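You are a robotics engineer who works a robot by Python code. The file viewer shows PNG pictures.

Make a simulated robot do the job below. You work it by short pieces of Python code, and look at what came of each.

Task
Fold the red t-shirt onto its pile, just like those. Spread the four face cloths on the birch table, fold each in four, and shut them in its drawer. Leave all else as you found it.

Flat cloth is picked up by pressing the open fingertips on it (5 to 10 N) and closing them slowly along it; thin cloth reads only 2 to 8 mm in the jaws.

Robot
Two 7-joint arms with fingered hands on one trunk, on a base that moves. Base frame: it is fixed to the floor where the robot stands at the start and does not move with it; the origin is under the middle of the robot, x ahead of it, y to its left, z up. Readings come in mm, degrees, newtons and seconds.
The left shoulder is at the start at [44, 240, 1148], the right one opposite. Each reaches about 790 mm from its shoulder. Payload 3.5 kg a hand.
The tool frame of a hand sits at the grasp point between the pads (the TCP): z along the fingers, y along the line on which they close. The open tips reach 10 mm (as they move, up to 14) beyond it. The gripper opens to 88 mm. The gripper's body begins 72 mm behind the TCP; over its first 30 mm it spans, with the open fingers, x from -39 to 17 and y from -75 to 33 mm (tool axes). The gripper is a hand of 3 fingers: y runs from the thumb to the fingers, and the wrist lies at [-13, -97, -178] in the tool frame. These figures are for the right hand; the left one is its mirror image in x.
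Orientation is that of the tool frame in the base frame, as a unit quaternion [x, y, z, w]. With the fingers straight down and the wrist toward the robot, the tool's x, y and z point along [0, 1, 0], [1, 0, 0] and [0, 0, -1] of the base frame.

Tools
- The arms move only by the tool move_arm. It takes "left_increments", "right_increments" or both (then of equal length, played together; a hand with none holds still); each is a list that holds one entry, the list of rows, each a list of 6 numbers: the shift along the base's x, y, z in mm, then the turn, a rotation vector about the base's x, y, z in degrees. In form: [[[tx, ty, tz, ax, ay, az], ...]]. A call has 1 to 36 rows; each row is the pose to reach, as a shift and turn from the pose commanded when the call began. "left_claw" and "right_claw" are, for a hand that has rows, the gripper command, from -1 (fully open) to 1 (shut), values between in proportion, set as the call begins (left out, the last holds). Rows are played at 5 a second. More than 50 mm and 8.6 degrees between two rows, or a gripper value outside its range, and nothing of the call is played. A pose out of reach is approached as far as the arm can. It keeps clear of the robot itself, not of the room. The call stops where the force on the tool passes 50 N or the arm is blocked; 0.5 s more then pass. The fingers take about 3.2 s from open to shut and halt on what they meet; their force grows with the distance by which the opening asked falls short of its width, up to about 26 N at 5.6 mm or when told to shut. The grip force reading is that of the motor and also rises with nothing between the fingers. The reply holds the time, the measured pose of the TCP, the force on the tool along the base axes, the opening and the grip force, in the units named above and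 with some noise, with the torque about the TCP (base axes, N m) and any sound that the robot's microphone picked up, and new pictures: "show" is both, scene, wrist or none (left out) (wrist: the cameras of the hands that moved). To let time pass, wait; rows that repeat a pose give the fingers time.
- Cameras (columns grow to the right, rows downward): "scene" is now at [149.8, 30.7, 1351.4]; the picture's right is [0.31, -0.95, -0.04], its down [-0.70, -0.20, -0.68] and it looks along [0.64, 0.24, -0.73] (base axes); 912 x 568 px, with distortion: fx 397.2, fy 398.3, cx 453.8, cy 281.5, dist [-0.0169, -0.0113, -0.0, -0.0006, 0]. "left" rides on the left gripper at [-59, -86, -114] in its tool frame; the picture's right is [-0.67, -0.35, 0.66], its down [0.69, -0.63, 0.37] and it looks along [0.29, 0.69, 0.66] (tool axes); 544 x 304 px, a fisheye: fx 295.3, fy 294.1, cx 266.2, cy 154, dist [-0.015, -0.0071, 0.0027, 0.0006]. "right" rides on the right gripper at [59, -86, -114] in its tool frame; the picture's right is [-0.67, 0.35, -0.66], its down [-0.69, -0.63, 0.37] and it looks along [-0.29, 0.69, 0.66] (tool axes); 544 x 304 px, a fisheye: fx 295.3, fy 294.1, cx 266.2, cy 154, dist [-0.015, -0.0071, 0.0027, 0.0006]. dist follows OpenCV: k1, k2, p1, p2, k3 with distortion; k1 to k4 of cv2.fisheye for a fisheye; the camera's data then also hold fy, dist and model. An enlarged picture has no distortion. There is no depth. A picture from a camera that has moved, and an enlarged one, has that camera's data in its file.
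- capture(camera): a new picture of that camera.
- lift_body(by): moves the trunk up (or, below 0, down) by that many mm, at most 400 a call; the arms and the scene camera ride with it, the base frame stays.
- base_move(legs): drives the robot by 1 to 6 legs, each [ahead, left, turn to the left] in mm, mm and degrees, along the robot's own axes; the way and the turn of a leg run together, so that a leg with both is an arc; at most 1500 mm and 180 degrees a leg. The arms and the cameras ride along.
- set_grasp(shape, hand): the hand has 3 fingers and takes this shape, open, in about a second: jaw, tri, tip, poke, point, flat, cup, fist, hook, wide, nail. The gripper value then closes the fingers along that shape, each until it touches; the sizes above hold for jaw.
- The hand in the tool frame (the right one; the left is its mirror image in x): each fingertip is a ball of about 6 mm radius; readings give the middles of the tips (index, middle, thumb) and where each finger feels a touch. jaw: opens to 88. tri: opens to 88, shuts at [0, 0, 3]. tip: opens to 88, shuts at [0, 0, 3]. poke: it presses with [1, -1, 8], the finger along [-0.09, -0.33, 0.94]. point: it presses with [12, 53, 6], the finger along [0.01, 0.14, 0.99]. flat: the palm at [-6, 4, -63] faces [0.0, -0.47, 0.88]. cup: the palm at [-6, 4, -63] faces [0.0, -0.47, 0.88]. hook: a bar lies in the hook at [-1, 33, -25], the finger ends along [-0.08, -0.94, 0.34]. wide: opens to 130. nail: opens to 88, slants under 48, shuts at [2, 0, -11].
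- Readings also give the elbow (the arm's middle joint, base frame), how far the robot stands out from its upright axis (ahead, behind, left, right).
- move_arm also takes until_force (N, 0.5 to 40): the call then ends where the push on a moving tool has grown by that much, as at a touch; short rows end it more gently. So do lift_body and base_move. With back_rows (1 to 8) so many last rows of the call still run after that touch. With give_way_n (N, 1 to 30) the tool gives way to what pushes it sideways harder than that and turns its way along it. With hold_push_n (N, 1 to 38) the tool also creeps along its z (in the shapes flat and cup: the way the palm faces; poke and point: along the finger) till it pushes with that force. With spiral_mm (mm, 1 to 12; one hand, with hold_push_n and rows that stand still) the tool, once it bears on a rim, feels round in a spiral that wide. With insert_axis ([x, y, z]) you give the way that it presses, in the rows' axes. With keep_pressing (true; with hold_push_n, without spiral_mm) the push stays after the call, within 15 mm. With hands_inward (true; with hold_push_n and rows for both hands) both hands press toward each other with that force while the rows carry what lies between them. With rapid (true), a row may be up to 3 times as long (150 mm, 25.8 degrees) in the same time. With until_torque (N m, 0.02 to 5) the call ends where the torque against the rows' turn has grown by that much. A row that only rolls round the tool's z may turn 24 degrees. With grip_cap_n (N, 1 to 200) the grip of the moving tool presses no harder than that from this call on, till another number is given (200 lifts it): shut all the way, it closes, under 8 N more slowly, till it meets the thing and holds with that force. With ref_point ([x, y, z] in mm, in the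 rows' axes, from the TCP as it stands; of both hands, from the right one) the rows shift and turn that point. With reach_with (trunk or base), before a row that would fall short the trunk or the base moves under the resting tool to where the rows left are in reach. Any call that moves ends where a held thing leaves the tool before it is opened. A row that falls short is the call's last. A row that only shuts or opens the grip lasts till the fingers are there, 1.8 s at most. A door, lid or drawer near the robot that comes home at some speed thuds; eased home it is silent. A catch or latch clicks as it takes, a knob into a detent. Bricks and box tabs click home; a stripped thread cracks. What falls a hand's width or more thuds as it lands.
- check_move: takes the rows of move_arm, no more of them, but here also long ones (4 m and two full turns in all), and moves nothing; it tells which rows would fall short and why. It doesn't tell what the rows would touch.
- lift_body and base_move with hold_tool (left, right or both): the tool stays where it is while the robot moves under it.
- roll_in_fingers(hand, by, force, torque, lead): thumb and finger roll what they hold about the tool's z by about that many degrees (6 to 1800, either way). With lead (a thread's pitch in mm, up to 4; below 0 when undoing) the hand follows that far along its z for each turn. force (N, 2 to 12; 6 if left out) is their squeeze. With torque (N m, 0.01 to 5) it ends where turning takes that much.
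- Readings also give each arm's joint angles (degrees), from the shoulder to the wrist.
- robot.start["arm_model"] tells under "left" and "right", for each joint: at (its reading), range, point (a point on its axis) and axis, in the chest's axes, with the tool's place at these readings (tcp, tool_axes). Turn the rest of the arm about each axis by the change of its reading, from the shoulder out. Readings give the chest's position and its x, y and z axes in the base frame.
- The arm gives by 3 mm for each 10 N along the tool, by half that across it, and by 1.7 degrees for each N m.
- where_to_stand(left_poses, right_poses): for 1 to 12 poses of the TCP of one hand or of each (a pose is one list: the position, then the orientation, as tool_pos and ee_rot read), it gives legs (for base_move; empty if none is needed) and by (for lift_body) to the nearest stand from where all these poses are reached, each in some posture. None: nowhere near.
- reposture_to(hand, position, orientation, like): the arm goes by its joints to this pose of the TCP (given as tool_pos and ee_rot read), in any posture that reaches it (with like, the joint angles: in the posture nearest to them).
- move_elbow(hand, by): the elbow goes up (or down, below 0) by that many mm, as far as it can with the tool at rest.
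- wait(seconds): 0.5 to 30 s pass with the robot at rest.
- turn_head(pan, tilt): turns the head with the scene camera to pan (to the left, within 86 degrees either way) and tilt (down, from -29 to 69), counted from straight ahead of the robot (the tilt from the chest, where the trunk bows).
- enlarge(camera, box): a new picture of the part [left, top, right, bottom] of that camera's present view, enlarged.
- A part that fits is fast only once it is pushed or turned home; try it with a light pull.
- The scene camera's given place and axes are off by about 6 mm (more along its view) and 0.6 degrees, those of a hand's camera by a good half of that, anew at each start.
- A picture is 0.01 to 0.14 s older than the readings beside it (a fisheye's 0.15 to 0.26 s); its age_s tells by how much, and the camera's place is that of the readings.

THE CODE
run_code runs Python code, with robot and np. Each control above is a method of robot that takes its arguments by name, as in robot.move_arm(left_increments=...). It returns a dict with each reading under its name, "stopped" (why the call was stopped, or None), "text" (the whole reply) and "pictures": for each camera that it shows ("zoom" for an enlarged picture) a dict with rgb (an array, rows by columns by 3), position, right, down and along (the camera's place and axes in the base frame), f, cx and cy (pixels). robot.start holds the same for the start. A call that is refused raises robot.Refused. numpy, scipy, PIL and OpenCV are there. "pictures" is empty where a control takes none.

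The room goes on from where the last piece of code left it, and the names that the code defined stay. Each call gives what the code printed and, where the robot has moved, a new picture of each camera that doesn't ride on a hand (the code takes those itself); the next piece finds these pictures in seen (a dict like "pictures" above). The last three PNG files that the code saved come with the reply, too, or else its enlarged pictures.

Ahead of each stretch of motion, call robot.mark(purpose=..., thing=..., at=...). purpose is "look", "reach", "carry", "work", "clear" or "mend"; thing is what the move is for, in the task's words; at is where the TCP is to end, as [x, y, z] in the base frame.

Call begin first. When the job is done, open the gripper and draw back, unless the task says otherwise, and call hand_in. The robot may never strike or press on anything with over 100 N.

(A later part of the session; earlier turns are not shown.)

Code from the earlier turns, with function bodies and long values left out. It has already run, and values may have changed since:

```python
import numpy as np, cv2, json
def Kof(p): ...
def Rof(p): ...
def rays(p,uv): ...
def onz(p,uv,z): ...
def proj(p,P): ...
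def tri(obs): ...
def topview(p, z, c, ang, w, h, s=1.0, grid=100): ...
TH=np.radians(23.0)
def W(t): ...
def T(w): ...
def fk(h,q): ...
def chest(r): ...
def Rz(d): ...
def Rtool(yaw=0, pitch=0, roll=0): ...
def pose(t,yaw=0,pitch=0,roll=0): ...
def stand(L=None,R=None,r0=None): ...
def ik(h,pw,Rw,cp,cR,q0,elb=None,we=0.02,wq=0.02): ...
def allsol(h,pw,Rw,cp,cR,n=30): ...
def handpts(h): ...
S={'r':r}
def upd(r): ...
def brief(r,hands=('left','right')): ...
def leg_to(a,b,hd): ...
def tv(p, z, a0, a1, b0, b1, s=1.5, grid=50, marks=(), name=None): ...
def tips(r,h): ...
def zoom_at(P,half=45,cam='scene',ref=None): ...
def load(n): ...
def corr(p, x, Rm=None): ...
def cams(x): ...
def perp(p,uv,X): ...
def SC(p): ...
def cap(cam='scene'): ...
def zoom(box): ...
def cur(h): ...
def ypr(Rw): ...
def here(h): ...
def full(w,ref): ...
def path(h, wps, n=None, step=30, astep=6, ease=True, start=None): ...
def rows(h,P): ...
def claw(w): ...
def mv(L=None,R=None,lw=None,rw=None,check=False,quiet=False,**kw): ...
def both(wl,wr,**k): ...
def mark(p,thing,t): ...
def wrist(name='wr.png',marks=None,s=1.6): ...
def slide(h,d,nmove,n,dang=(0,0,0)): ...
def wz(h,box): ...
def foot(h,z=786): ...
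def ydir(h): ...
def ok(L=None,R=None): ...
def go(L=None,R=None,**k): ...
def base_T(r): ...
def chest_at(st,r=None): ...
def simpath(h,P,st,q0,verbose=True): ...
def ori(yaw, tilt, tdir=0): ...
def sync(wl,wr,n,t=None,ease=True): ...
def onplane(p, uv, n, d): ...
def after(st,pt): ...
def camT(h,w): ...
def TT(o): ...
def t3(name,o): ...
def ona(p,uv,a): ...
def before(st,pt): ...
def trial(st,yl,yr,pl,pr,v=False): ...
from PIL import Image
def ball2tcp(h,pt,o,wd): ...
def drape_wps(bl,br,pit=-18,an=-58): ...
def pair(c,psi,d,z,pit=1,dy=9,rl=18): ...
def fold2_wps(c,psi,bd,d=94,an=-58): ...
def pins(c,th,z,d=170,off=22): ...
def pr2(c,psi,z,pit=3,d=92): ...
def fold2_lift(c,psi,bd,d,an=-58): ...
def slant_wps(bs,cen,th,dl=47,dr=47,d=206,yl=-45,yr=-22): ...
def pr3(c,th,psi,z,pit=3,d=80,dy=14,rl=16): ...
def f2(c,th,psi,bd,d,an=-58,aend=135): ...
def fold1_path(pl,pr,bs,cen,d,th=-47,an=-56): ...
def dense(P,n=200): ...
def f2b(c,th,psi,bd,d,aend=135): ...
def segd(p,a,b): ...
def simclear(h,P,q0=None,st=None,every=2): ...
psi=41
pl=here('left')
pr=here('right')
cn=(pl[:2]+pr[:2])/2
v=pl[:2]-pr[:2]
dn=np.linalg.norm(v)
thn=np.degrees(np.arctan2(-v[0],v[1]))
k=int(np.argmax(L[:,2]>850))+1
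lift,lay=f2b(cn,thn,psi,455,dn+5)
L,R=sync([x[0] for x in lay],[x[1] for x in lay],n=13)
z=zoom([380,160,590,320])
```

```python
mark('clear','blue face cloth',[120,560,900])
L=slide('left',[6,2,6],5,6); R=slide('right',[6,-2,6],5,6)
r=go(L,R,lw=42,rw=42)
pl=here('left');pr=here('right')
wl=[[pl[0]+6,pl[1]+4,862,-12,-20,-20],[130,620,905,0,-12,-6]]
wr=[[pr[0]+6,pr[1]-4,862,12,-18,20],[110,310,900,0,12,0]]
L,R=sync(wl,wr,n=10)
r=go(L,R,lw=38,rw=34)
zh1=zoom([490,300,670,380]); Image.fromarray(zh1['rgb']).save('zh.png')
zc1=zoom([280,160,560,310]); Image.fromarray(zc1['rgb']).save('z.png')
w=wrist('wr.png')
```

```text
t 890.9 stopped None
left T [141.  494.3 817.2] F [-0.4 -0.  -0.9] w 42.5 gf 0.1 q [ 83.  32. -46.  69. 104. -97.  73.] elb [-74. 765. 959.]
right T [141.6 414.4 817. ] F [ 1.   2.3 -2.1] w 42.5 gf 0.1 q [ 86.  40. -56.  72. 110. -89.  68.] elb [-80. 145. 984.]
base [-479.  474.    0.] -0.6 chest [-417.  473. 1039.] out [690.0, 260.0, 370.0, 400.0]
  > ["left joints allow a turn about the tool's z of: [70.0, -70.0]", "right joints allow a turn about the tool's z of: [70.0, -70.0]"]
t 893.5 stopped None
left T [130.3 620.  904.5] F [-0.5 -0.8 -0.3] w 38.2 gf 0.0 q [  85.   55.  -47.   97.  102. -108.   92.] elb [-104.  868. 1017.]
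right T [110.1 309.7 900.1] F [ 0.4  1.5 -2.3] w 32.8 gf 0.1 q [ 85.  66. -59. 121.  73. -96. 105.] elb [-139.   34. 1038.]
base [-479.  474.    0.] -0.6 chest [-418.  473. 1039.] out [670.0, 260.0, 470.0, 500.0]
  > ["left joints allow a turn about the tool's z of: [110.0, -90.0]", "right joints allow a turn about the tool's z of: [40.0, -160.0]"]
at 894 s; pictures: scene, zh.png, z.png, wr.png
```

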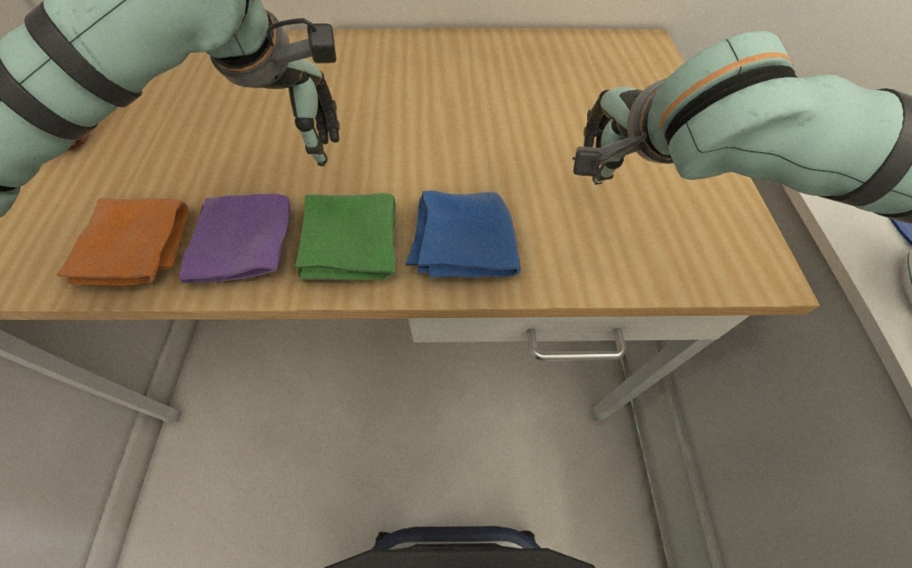

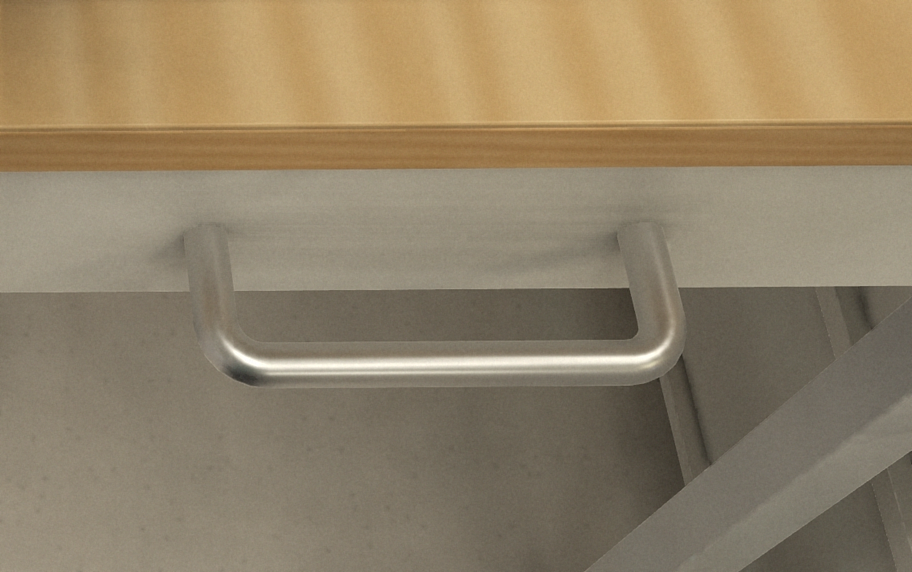

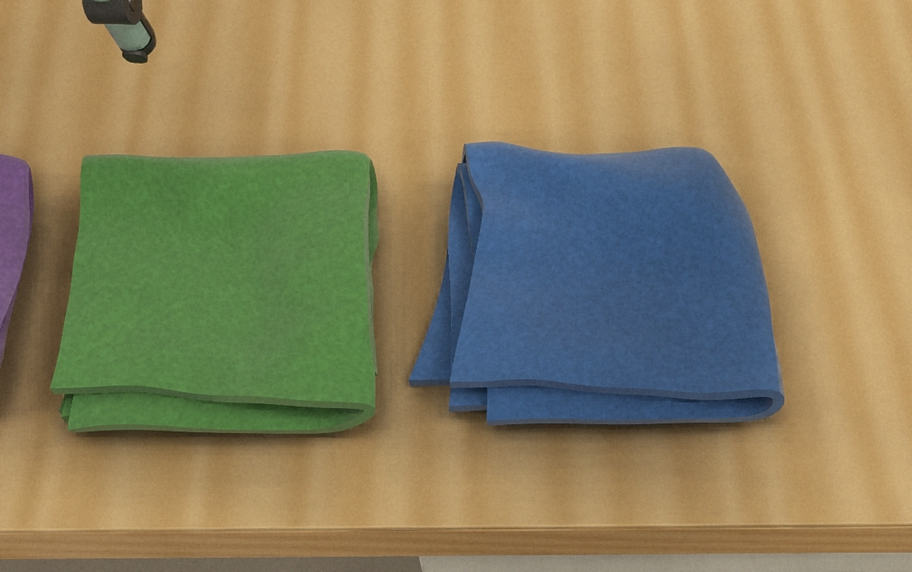

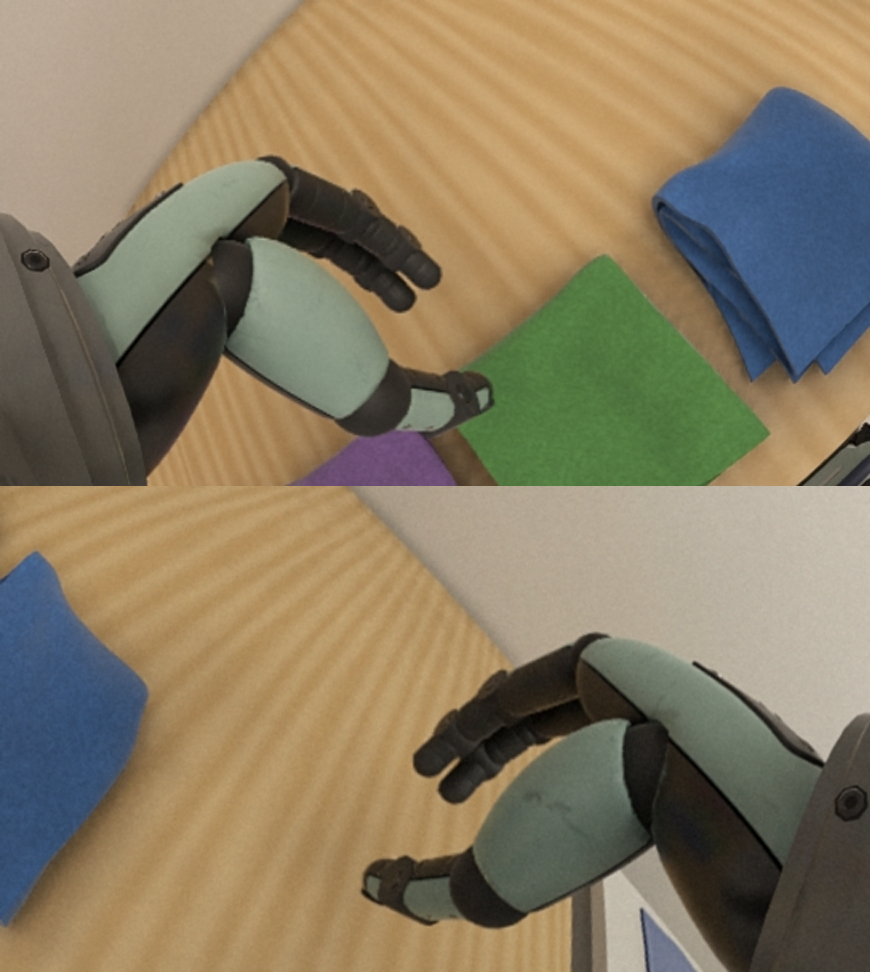

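```python
print('start',T([0,0,0]).round(), np.degrees(TH))
zl=wz('left',[370,40,544,250]); zr=wz('right',[0,20,160,290])
zo=zoom([50,170,310,310])
Image.fromarray(zl['rgb']).save('zl.png'); Image.fromarray(zo['rgb']).save('zo.png')
w0=w
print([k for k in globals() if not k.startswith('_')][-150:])
```

```text
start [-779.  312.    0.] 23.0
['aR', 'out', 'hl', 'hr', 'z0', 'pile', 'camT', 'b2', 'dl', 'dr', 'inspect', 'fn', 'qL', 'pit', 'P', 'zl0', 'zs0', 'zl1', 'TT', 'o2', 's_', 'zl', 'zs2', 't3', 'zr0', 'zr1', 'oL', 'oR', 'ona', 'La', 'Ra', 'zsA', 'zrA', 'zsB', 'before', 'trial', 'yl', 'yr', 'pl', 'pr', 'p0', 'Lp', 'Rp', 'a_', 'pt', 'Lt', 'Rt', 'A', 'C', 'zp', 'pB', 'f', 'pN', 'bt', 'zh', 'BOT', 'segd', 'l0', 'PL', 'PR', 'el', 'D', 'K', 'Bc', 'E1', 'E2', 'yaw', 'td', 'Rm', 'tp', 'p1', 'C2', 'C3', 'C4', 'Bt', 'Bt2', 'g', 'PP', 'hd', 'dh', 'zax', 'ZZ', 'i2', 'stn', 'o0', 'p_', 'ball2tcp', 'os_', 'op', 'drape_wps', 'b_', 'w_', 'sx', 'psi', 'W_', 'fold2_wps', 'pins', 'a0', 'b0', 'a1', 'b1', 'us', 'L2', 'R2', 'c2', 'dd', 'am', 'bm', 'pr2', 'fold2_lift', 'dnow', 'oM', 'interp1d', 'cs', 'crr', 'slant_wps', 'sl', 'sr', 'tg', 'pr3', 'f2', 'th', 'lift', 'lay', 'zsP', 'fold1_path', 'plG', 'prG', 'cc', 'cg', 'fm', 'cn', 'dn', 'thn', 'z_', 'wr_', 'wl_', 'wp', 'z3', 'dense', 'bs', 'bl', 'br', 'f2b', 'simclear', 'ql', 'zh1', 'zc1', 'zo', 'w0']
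at 894 s; pictures: zl.png, zo.png
```

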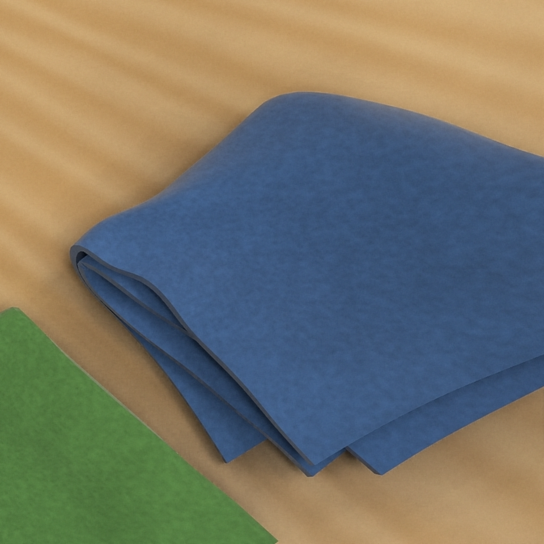

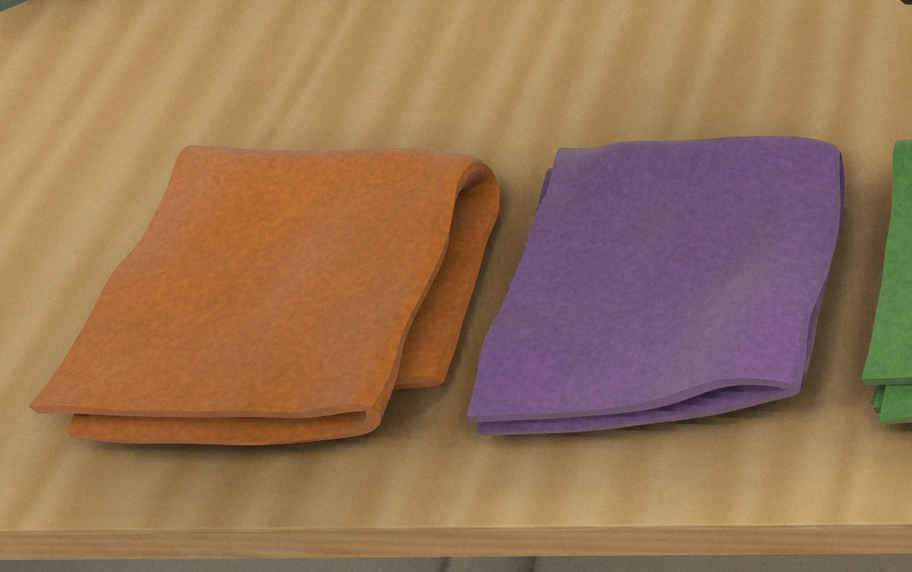

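```python
t3('blue nose L',[(zl,(75,256)),(zc1,(465,152))])
t3('blue corner top',[(zl,(311,464)),(zc1,(451,382))])
t3('blue corner low',[(zl,(227,461)),(zc1,(409,383))])
stD=np.array([-715,450,0.])
qr=S['r']['right_joint angles']; ql=S['r']['left_joint angles']
pr=here('right'); pl=here('left')
pr0=np.r_[after(stD,pr[:3]),pr[3:]]; pl0=np.r_[after(stD,pl[:3]),pl[3:]]
P=path('right',[[-105,304,780,0,36,0],[-75,304,722,0,42,0],[-50,304,695,0,42,0]],n=8,start=pr0)
q=simclear('right',P,qr,stD)
P=path('right',[[-330,304,695,0,42,0]],n=6,start=P[-1]); q=simclear('right',P,q,stD)
for h,b_,q0,p0 in (('left',380,ql,pl0),('right',228,qr,pr0)):
    P=path(h,[[-345,b_,880,0,-22,0],[-345,b_,815,0,-24,0],[-280,b_,790,0,-24,0],[-200,b_,730,0,-20,0],[-120,b_,695,0,-15,0]],n=14,start=p0); simclear(h,P,q0,stD)
```

```text
blue nose L [153. 518. 802.] [1.3 1.3]
blue corner top [ 37. 518. 798.] [0. 0.]
blue corner low [ 49. 536. 780.] [0.8 0.8]
right [-124.  295.  881.   -0.   17.   -0.] 0.0 [ 81.  64. -61. 123.  62. -96. 109.] elb [-367.   13. 1016.] wr [-268.  283. 1023.] bot 386
right [-116.  302.  822.   -0.   29.   -0.] 0.0 [ 71.  60. -67. 122.  32. -92. 117.] elb [-375.   18.  962.] wr [-287.  290.  930.] bot 395
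right [-96. 304. 757.   0.  39.   0.] 0.0 [ 65.  53. -75. 111.   6. -85. 125.] elb [-381.   34.  917.] wr [-284.  291.  834.] bot 407
right [-64. 304. 708.   0.  42.   0.] 0.0 [ 65.  47. -79.  96.  -5. -78. 131.] elb [-375.   59.  895.] wr [-255.  291.  776.] bot 413
right [-50. 304. 695.   0.  42.   0.] 0.0 [ 65.  45. -80.  90.  -7. -75. 132.] elb [-370.   70.  892.] wr [-241.  291.  762.] bot 413
right [-84. 304. 695.   0.  42.   0.] 0.0 [ 62.  47. -79.  98.  -7. -80. 133.] elb [-384.   56.  885.] wr [-275.  291.  762.] bot 419
right [-190.  304.  695.    0.   42.    0.] 0.0 [ 50.  50. -79. 117. -10. -97. 133.] elb [-432.   26.  859.] wr [-381.  291.  762.] bot 452
right [-296.  304.  695.    0.   42.    0.] 0.0 [  38.   50.  -83.  129.  -18. -110.  134.] elb [-489.   12.  830.] wr [-487.  291.  762.] bot 501
right [-330.  304.  695.    0.   42.    0.] 0.0 [  34.   50.  -85.  132.  -21. -114.  135.] elb [-509.   10.  822.] wr [-521.  291.  762.] bot 520
left [-144.  568.  904.   -0.  -13.   -5.] 0.0 [  87.   54.  -50.  104.  104. -111.  102.] elb [-337.  839. 1022.] wr [-200.  597. 1097.] bot 752
left [-233.  485.  902.   -0.  -15.   -3.] 0.0 [  98.   47.  -62.  115.  112. -117.  127.] elb [-312.  789. 1055.] wr [-280.  507. 1098.] bot 692
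left [-312.  411.  895.   -0.  -18.   -1.] 0.0 [ 109.   34.  -70.  117.  119. -117.  145.] elb [-295.  709. 1086.] wr [-348.  426. 1094.] bot 652
left [-345.  380.  880.   -0.  -22.   -0.] 0.0 [ 111.   27.  -72.  114.  121. -116.  149.] elb [-293.  670. 1083.] wr [-368.  393. 1082.] bot 635
left [-305.  380.  798.    0.  -24.    0.] 0.0 [  97.   24.  -75.  106.  106. -112.  138.] elb [-294.  679. 1006.] wr [-321.  393. 1000.] bot 609
left [-217.  380.  741.    0.  -21.    0.] 0.0 [  90.   21.  -74.   87.   91. -104.  117.] elb [-303.  673.  962.] wr [-243.  393.  942.] bot 573
left [-147.  380.  704.    0.  -17.    0.] 0.0 [ 88.  16. -73.  68.  80. -91. 101.] elb [-310.  649.  946.] wr [-188.  393.  903.] bot 553
left [-120.  380.  695.    0.  -15.    0.] 0.0 [ 89.  13. -73.  60.  77. -86.  95.] elb [-312.  635.  945.] wr [-168.  393.  892.] bot 547
right [-164.  281.  900.   -0.    6.   -0.] 0.0 [ 87.  70. -60. 126.  82. -99. 108.] elb [-379.   -1. 1049.] wr [-280.  269. 1066.] bot 392
right [-259.  253.  897.   -0.   -7.   -0.] 0.0 [  89.   82.  -59.  138.  102. -101.  111.] elb [-421.  -33. 1082.] wr [-333.  241. 1085.] bot 423
right [-332.  232.  888.   -0.  -18.   -0.] 5.9 [  55.   64.  -15.  142.  141. -153.  137.] elb [-425.  -24.  949.] wr [-360.  219. 1089.] bot 430
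right [-345.  228.  833.    0.  -24.    0.] 3.9 [  43.   56.  -14.  142.  140. -162.  139.] elb [-453.  -12.  887.] wr [-356.  215. 1034.] bot 456
right [-273.  228.  786.    0.  -24.    0.] 0.0 [  40.   42.  -13.  126.  120. -162.  120.] elb [-452.   37.  832.] wr [-289.  215.  988.] bot 441
right [-204.  228.  732.    0.  -20.    0.] 0.1 [  39.   26.   -7.  110.   81. -143.   82.] elb [-455.  105.  787.] wr [-233.  215.  933.] bot 412
right [-143.  228.  703.    0.  -17.    0.] 0.0 [  44.   26.  -10.   96.   64. -120.   64.] elb [-433.  111.  800.] wr [-185.  215.  901.] bot 388
right [-120.  228.  695.    0.  -15.    0.] 0.0 [  46.   27.  -11.   90.   60. -112.   60.] elb [-422.  114.  806.] wr [-168.  215.  892.] bot 381
at 894 s; pictures: none, as the robot has not moved
```

```python
stD=np.array([-735,450,0.])
mark('reach','drawer',after(stD,here('right')[:3]))
r=upd(robot.base_move(legs=[leg_to(*stD)])); brief(r)
c=cap(); u=proj(c,W([[-45,304,695]]))[0]; print(u)
zh2=zoom([u[0]-75,u[1]-47,u[0]+75,u[1]+47]); Image.fromarray(zh2['rgb']).save('zh.png')
w=wrist('wr.png',marks=[[-50,243,695],[-50,365,695]])
```

```text
t 895.8 stopped None
left T [-129.3  600.4  905.6] F [-0.1  0.1 -1.4] w 38.2 gf 0.1 q [  85.   55.  -47.   97.  102. -108.   92.] elb [-364.  847. 1017.]
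right T [-146.3  289.9  901.4] F [ 1.3 -0.  -1.1] w 32.8 gf 0.1 q [ 85.  66. -59. 121.  73. -96. 105.] elb [-391.   12. 1038.]
base [-734.  449.    0.] 0.1 chest [-676.  448. 1040.] out [660.0, 250.0, 470.0, 500.0]
[541.07592431 213.47933951]
at 896 s; pictures: scene, zh.png, wr.png
```

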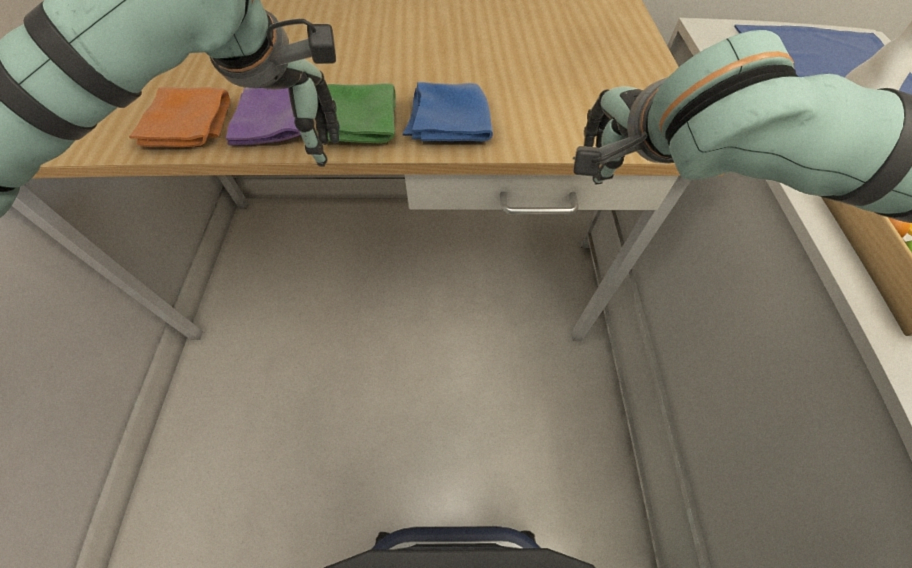

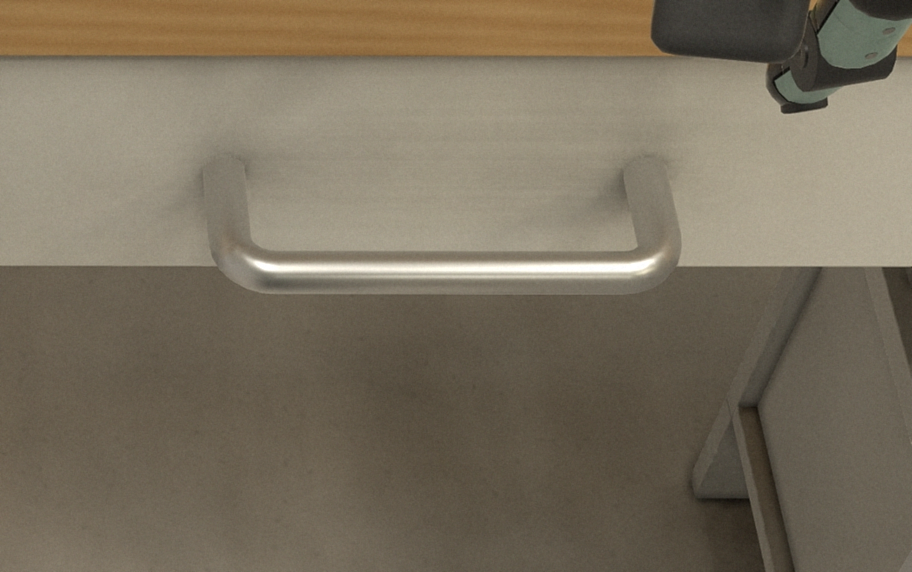

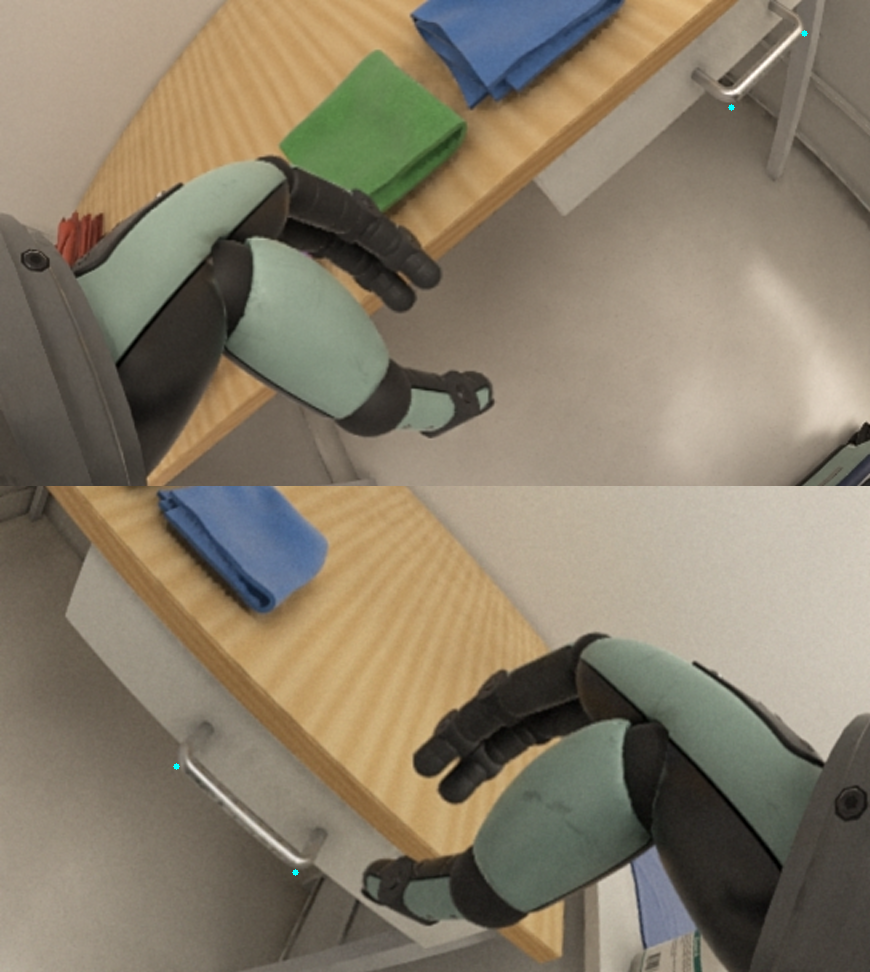

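```python
zl=wz('left',[410,0,530,120]); zr=wz('right',[100,130,220,250])
Image.fromarray(np.hstack([zl['rgb'],zr['rgb']])).save('z2.png')
```

```text
at 896 s; pictures: z2.png
```

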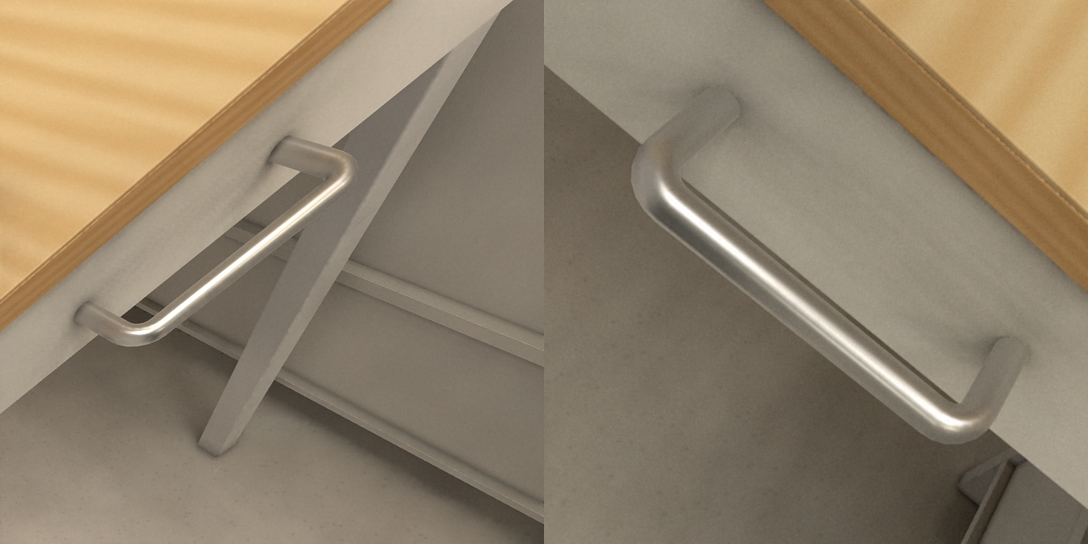

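```python
t3('post L',[(zl,(86,314)),(zr,(176,105)),(zh2,(225,172))]); t3('post R',[(zl,(283,151)),(zr,(466,352)),(zh2,(646,173))])
t3('cor L',[(zl,(143,343)),(zr,(95,185)),(zh2,(237,272))]); t3('cor R',[(zl,(357,166)),(zr,(420,438)),(zh2,(664,272))])
t3('cor L s',[(zh1,(222,365)),(zh2,(237,272))]); t3('cor R s',[(zh1,(668,362)),(zh2,(664,272))])
t3('cor L w',[(zl,(143,343)),(zr,(95,185))]); t3('cor R w',[(zl,(357,166)),(zr,(420,438))])
t3('front BL',[(w['left'],(564/1.6,215/1.6)),(w['right'],(66/1.6,(615-486)/1.6)),(c,(410,209))])
t3('blue corner top',[(w['left'],(473/1.6,108/1.6)),(c,(411,135))])
```

```text
post L [-14. 368. 709.] [1.5 1.1 1.1]
post R [-14. 247. 708.] [1.6 2.4 1.7]
cor L [-51. 366. 707.] [0.5 1.5 1.8]
cor R [-50. 246. 709.] [1.  2.3 2.8]
cor L s [-51. 367. 709.] [0.1 0.1]
cor R s [-51. 249. 710.] [0.3 0.3]
cor L w [-51. 365. 705.] [0.1 0.1]
cor R w [-48. 243. 706.] [0.3 0.3]
front BL [-12. 534. 669.] [1.  1.  0.8]
blue corner top [ 74. 531. 758.] [3.9 3.9]
at 896 s; pictures: none, as the robot has not moved
```

```python
mark('reach','drawer',[-49,305,705])
R=path('right',[[-120,303,800,0,34,0],[-84,305,744,0,42,0],[-62,305,720,0,42,0],[-49,305,705.5,0,42,0]],n=13)
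r=go(None,R)
w=wrist('wr.png'); print(T(tips(r,'right')).round())
zl=wz('left',[410,0,530,120]); Image.fromarray(zl['rgb']).save('z2.png')
```

```text
t 898.7 stopped None
right T [-48.5 305.5 704.7] F [ 0.7 -0.2 -1. ] w 32.8 gf 0.1 q [ 66.  44. -76.  88.  -7. -70. 128.] elb [-390.   75.  893.]
base [-734.  449.    0.] 0.1 chest [-674.  448. 1040.] out [720.0, 250.0, 470.0, 440.0]
  > ["right joints allow a turn about the tool's z of: [110.0, -310.0]"]
[[-30. 311. 719.]
 [-30. 298. 717.]
 [-65. 306. 687.]]
at 899 s; pictures: scene, wr.png, z2.png
```

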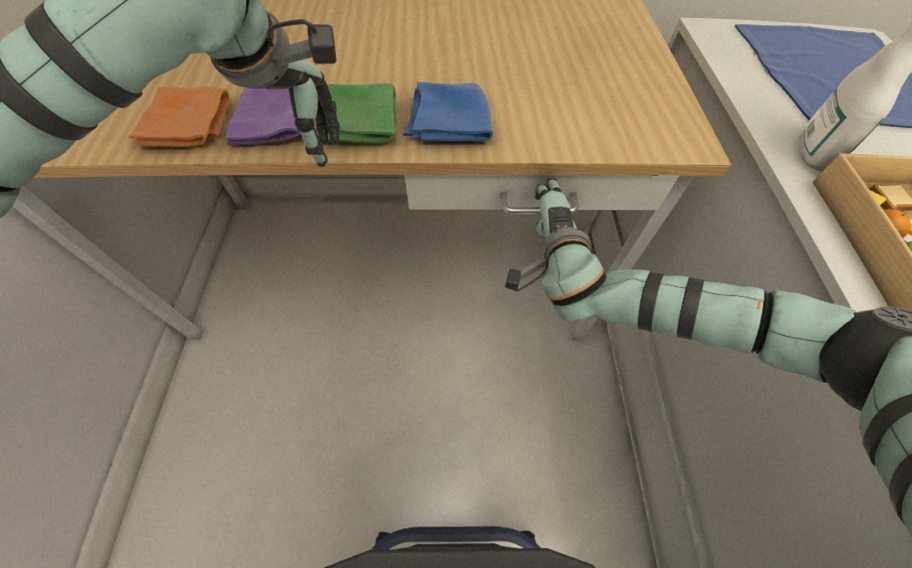

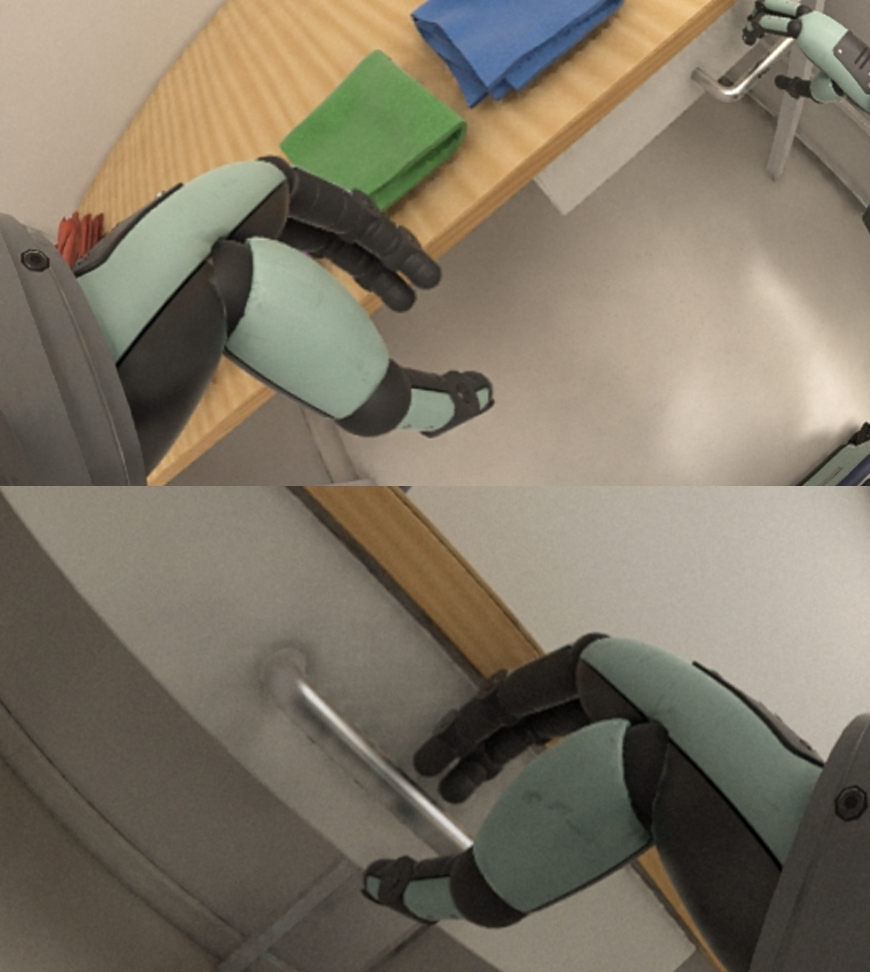

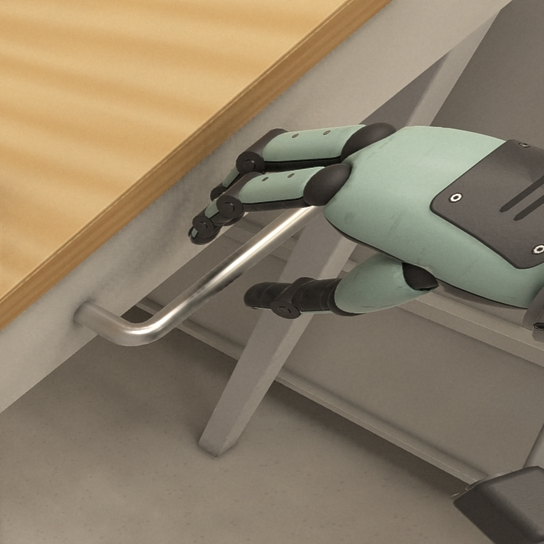

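```python
mark('work','drawer',[-268,305,705])
r=mv(None,slide('right',[1,0,-1],2,6),rw=0)
p=here('right')
R=path('right',[[p[0]-220,p[1],p[2],*p[3:]]],n=14)
ok(None,R)
r=mv(None,R,give_way_n=8)
w=wrist('wr.png')
```

```text
t 901.6 stopped None
right T [-45.4 304.8 699.7] F [ 1.1 -0.4 -9.1] w 1.6 gf 25.9 q [ 66.  43. -76.  86.  -8. -70. 128.] elb [-390.   77.  891.]
base [-734.  449.    0.] 0.1 chest [-672.  448. 1039.] out [700.0, 250.0, 470.0, 440.0]
  > ["right joints allow a turn about the tool's z of: [110.0, -310.0]"]
t 904.8 stopped None
right T [-260.8  306.4  698.7] F [14.4 -8.4 -5.4] w 0.9 gf 25.5 q [ 36.  49. -72. 125. -19. -98. 125.] elb [-511.   16.  828.]
base [-734.  449.    0.] 0.2 chest [-670.  451. 1039.] out [670.0, 250.0, 470.0, 490.0]
  > ["right joints allow a turn about the tool's z of: [90.0, -140.0]", 'the right forearm leant on something, up to 28 N']
at 905 s; pictures: scene, wr.png
```

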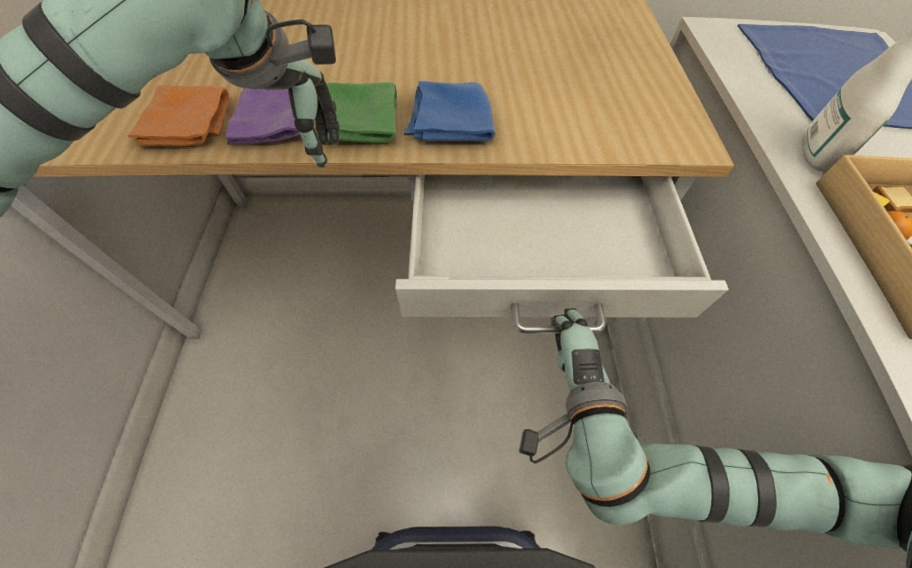

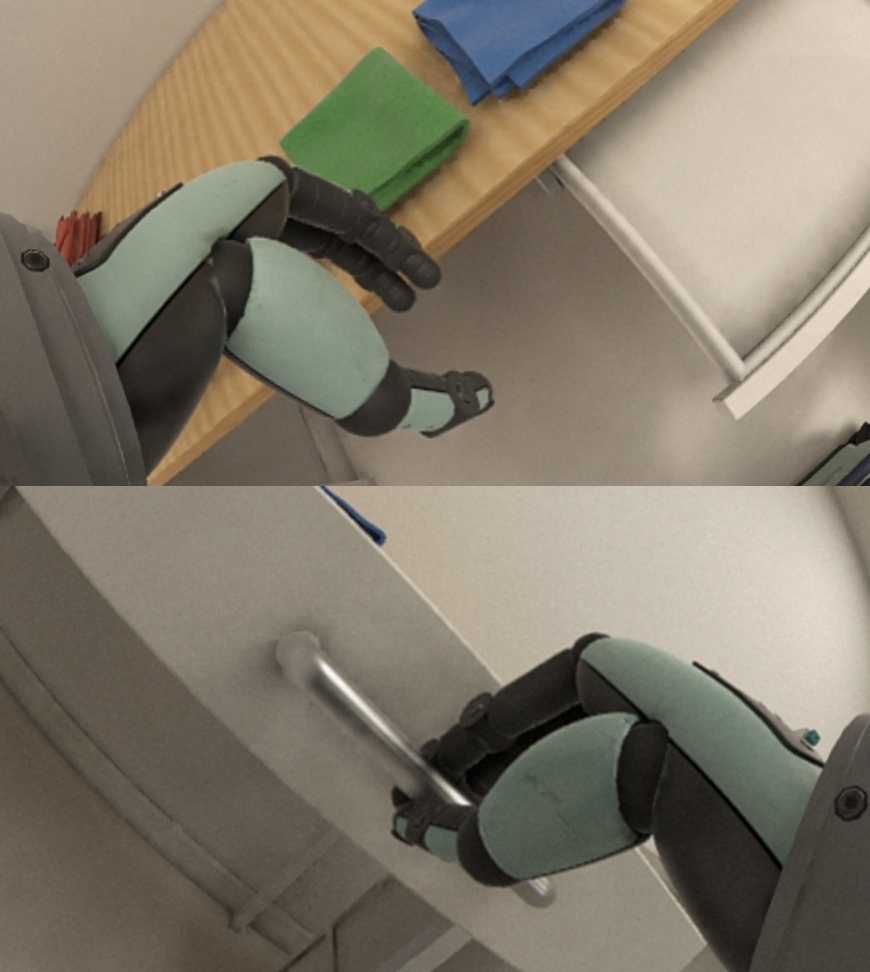

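```python
mark('mend','drawer',here('right'))
r=upd(robot.move_elbow(hand='right',by=-55)); brief(r,['right']); print(r['text'][-300:])
c=cap(); Image.fromarray(c['rgb']).save('s.png')
```

```text
t 905.7 stopped stopped (right hand): the arm was blocked (forearm on something outside); the commanded pose is now the measured one
right T [-263.1  305.4  697.1] F [ 3.7  0.8 -0.3] w 1.1 gf 25.7 q [ 31.  47. -65. 124. -22. -92. 119.] elb [-535.   20.  813.]
base [-734.  449.    0.] 0.1 chest [-675.  448. 1040.] out [660.0, 250.0, 470.0, 500.0]
0.0, 500.0]
chest position: [42.9, 165.7, 1039.6]
chest axes: [[0.8811, 0.3779, -0.2843], [-0.3941, 0.919, 0.0], [0.2613, 0.1121, 0.9587]]
head pan, tilt: [-0.1, 42.1]
stops so far: 1
stopped (right hand): the arm was blocked (forearm on something outside); the commanded pose is now the measured one
at 906 s; pictures: scene, s.png
```

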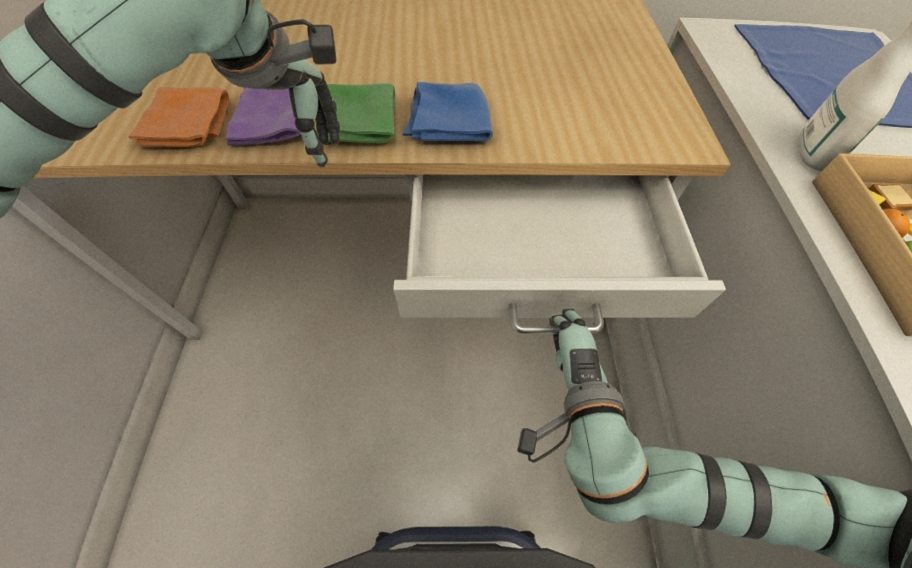

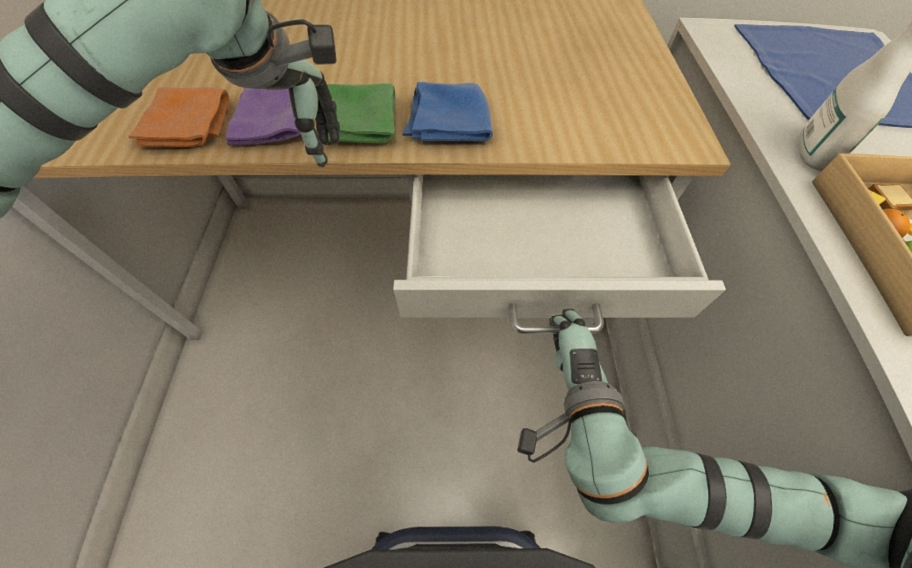

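```python
mark('look','white counter beside the right elbow',here('right'))
r=upd(robot.turn_head(pan=-75,tilt=42)); print('\n'.join(l for l in r['text'].split('\n') if 'lean' in l or 'stop' in l or 'touch' in l))
cR_=cap(); Image.fromarray(cR_['rgb']).save('s.png')
print(proj(cR_,S['r']['right_elbow']))
```

```text
right_touch: [[6.0, 8.8, -11.3], [-12.4, 7.8, -10.4], [0.0, -0.8, -7.1]]
stops so far: 1
[[412.29579515 320.10271735]]
at 908 s; pictures: scene, s.png
```

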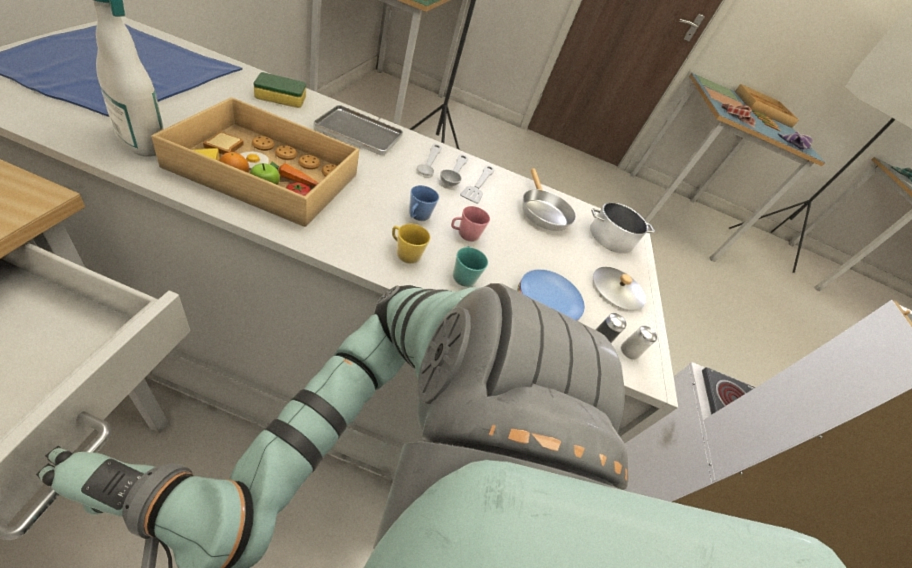

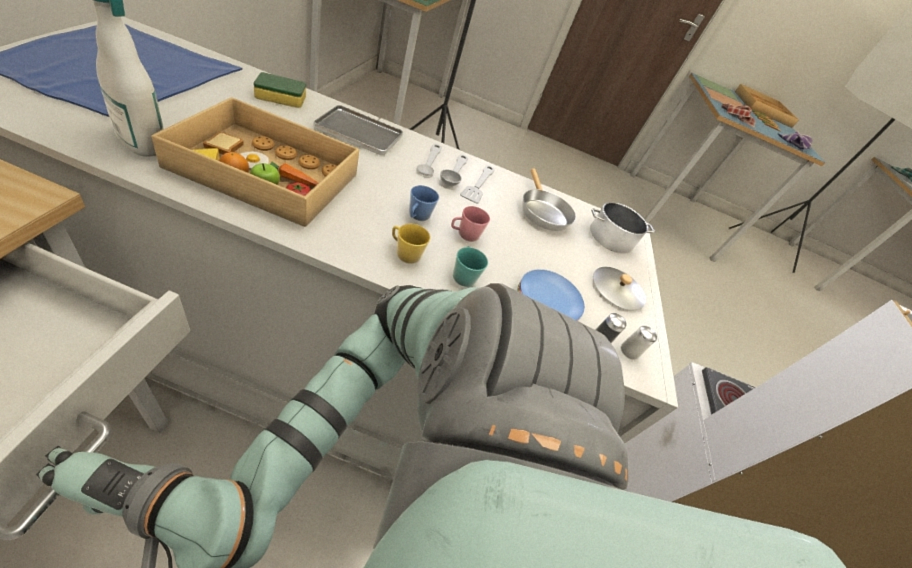

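```python
mark('mend','drawer',here('right'))
r=upd(robot.base_move(legs=[leg_to(-745,520,0)],hold_tool='right')); brief(r,['right']); print('\n'.join(l for l in r['text'].split('\n') if 'lean' in l or 'stop' in l))
cR2=cap(); Image.fromarray(cR2['rgb']).save('s.png')
```

```text
t 910.2 stopped None
right T [-262.   305.1  694.4] F [ 1.1  2.  -6.2] w 0.2 gf 25.8 q [ 29.  60. -62. 125. -24. -83. 126.] elb [-559.   43.  862.]
base [-748.  524.    0.] 0.0 chest [-685.  519. 1040.] out [670.0, 250.0, 470.0, 540.0]
stops so far: 1
at 910 s; pictures: scene, s.png
```

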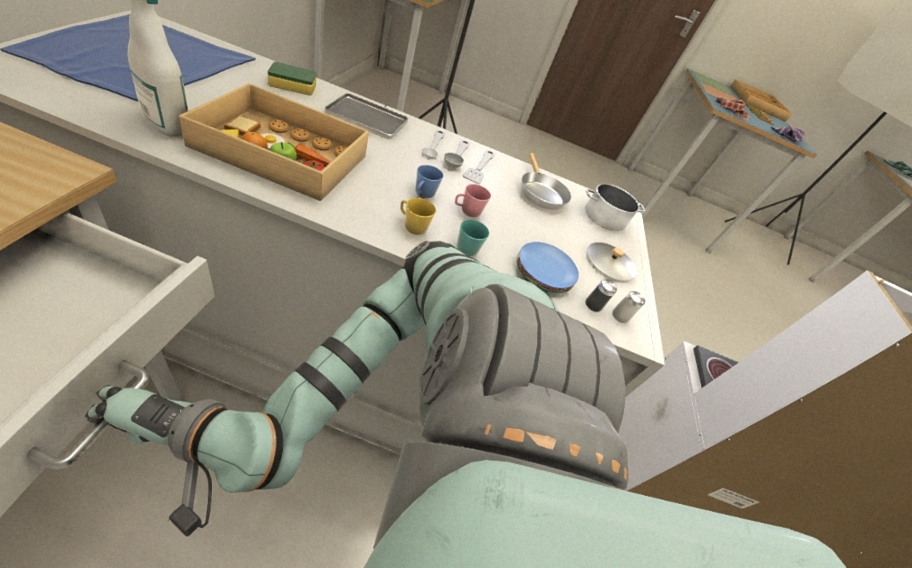

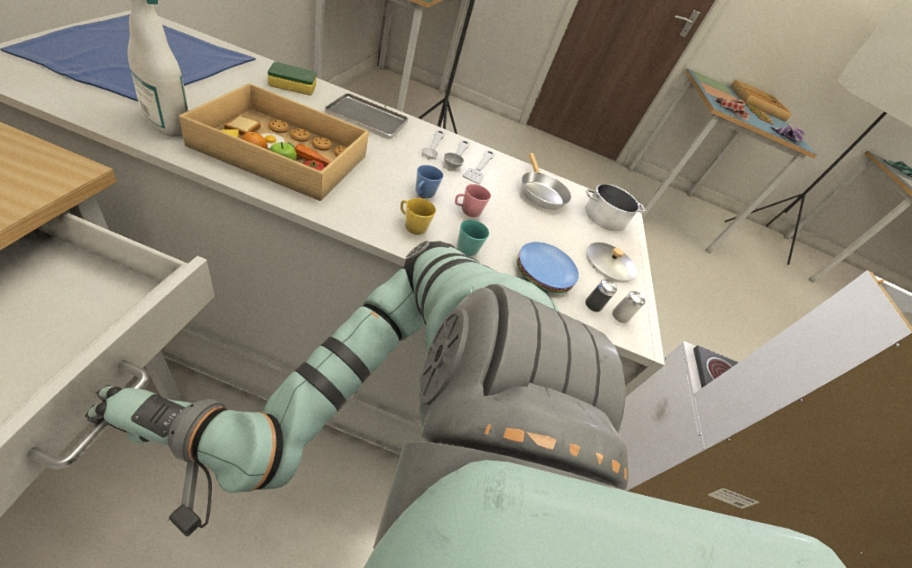

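```python
t3('counter corner',[(cR_,(676,405)),(cR2,(664,362))])
t3('kitchen top corner',[(cR_,(893,301)),(cR2,(868,272))])
t3('kitchen hob corner',[(cR_,(693,362)),(cR2,(685,342))])
t3('tray corner',[(cR_,(306,224)),(cR2,(320,199))])
t3('table corner',[(cR_,(79,193)),(cR2,(111,168))])
t3('drawer front TR',[(cR_,(177,293)),(cR2,(205,260))])
t3('yellow cup',[(cR_,(413,235)),(cR2,(420,208))])
# drawer from the forward views
wl_=w['left']
t3('front top L outer',[(c,(394,290)),(wl_,(723/1.6,404/1.6))]); t3('front top L inner',[(c,(394,281)),(wl_,(714/1.6,399/1.6))]); t3('front bot L',[(c,(399,318)),(wl_,(737/1.6,420/1.6))])
t3('box inner corner L',[(c,(414,276)),(wl_,(742/1.6,364/1.6))])
for zz in (735,745): print(zz,T(onz(c,[(407,278),(414,276),(699,276),(709,278),(416,178),(424,178),(666,178),(674,178)],zz)).round()[:,:2].tolist())
for zz in (672,680,688): print(zz,T(onz(c,[(418,274),(671,274),(425,180),(640,180)],zz)).round()[:,:2].tolist())
```

```text
counter corner [-929.  -22.  810.] [0.9 0.9]
kitchen top corner [-1289.  -303.   959.] [0.4 0.4]
kitchen hob corner [-1326.  -533.   445.] [0.7 0.7]
tray corner [-309. -102.  783.] [0.5 0.5]
table corner [ -7.   7. 772.] [0.6 0.6]
drawer front TR [-214.   70.  731.] [0.7 0.7]
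yellow cup [-481. -111.  840.] [0.2 0.2]
front top L outer [-211.  536.  722.] [2.7 2.7]
front top L inner [-204.  537.  732.] [0.5 0.5]
front bot L [-232.  532.  675.] [3.6 3.6]
box inner corner L [-198.  510.  736.] [0.6 0.6]
735 [[-200.0, 519.0], [-197.0, 510.0], [-196.0, 101.0], [-200.0, 88.0], [-3.0, 517.0], [-3.0, 503.0], [-0.0, 94.0], [-0.0, 80.0]]
745 [[-207.0, 518.0], [-203.0, 508.0], [-203.0, 109.0], [-206.0, 95.0], [-13.0, 515.0], [-13.0, 502.0], [-11.0, 101.0], [-11.0, 88.0]]
672 [[-153.0, 511.0], [-153.0, 100.0], [58.0, 508.0], [60.0, 98.0]]
680 [[-158.0, 510.0], [-158.0, 105.0], [50.0, 507.0], [52.0, 103.0]]
688 [[-163.0, 509.0], [-163.0, 110.0], [41.0, 506.0], [43.0, 109.0]]
at 910 s; pictures: none, as the robot has not moved
```

```python
mark('work','drawer',[-340,305,697])
r=upd(robot.move_elbow(hand='right',by=-70)); brief(r,['right']); print('\n'.join(l for l in r['text'].split('\n') if 'lean' in l or 'stop' in l))
r=upd(robot.turn_head(pan=-10,tilt=42))
p=here('right'); print(p.round())
R=path('right',[[p[0]-78,p[1],p[2]+2,*p[3:]]],n=8)
simclear('right',R); mv(None,R,check=True)
```

```text
t 911.3 stopped None
right T [-261.3  305.4  693.3] F [0.2 0.3 0.9] w 0.0 gf 26.0 q [  7.  42. -34. 123. -34. -57.  97.] elb [-657.   91.  794.]
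base [-748.  524.    0.] 0.0 chest [-686.  519. 1040.] out [660.0, 250.0, 470.0, 500.0]
stops so far: 1
[-261.  306.  693.   -0.   42.    0.]
right [-268.  306.  693.   -0.   42.    0.] 0.0 [  7.  42. -35. 123. -35. -57.  97.] elb [-658.   90.  792.] wr [-459.  294.  760.] bot 618
right [-288.  306.  693.   -0.   42.    0.] 0.0 [  3.  42. -35. 126. -38. -58.  98.] elb [-676.   87.  796.] wr [-479.  294.  761.] bot 633
right [-312.  306.  694.   -0.   42.    0.] 0.0 [ -1.  43. -36. 129. -41. -58. 100.] elb [-696.   84.  801.] wr [-503.  294.  761.] bot 652
right [-332.  306.  695.   -0.   42.    0.] 0.0 [ -4.  43. -37. 131. -45. -59. 101.] elb [-713.   82.  807.] wr [-523.  294.  762.] bot 667
right [-339.  306.  695.   -0.   42.    0.] 0.0 [ -5.  44. -37. 131. -46. -59. 102.] elb [-718.   82.  809.] wr [-530.  294.  762.] bot 672
every row is in reach
at 913 s; pictures: scene
```

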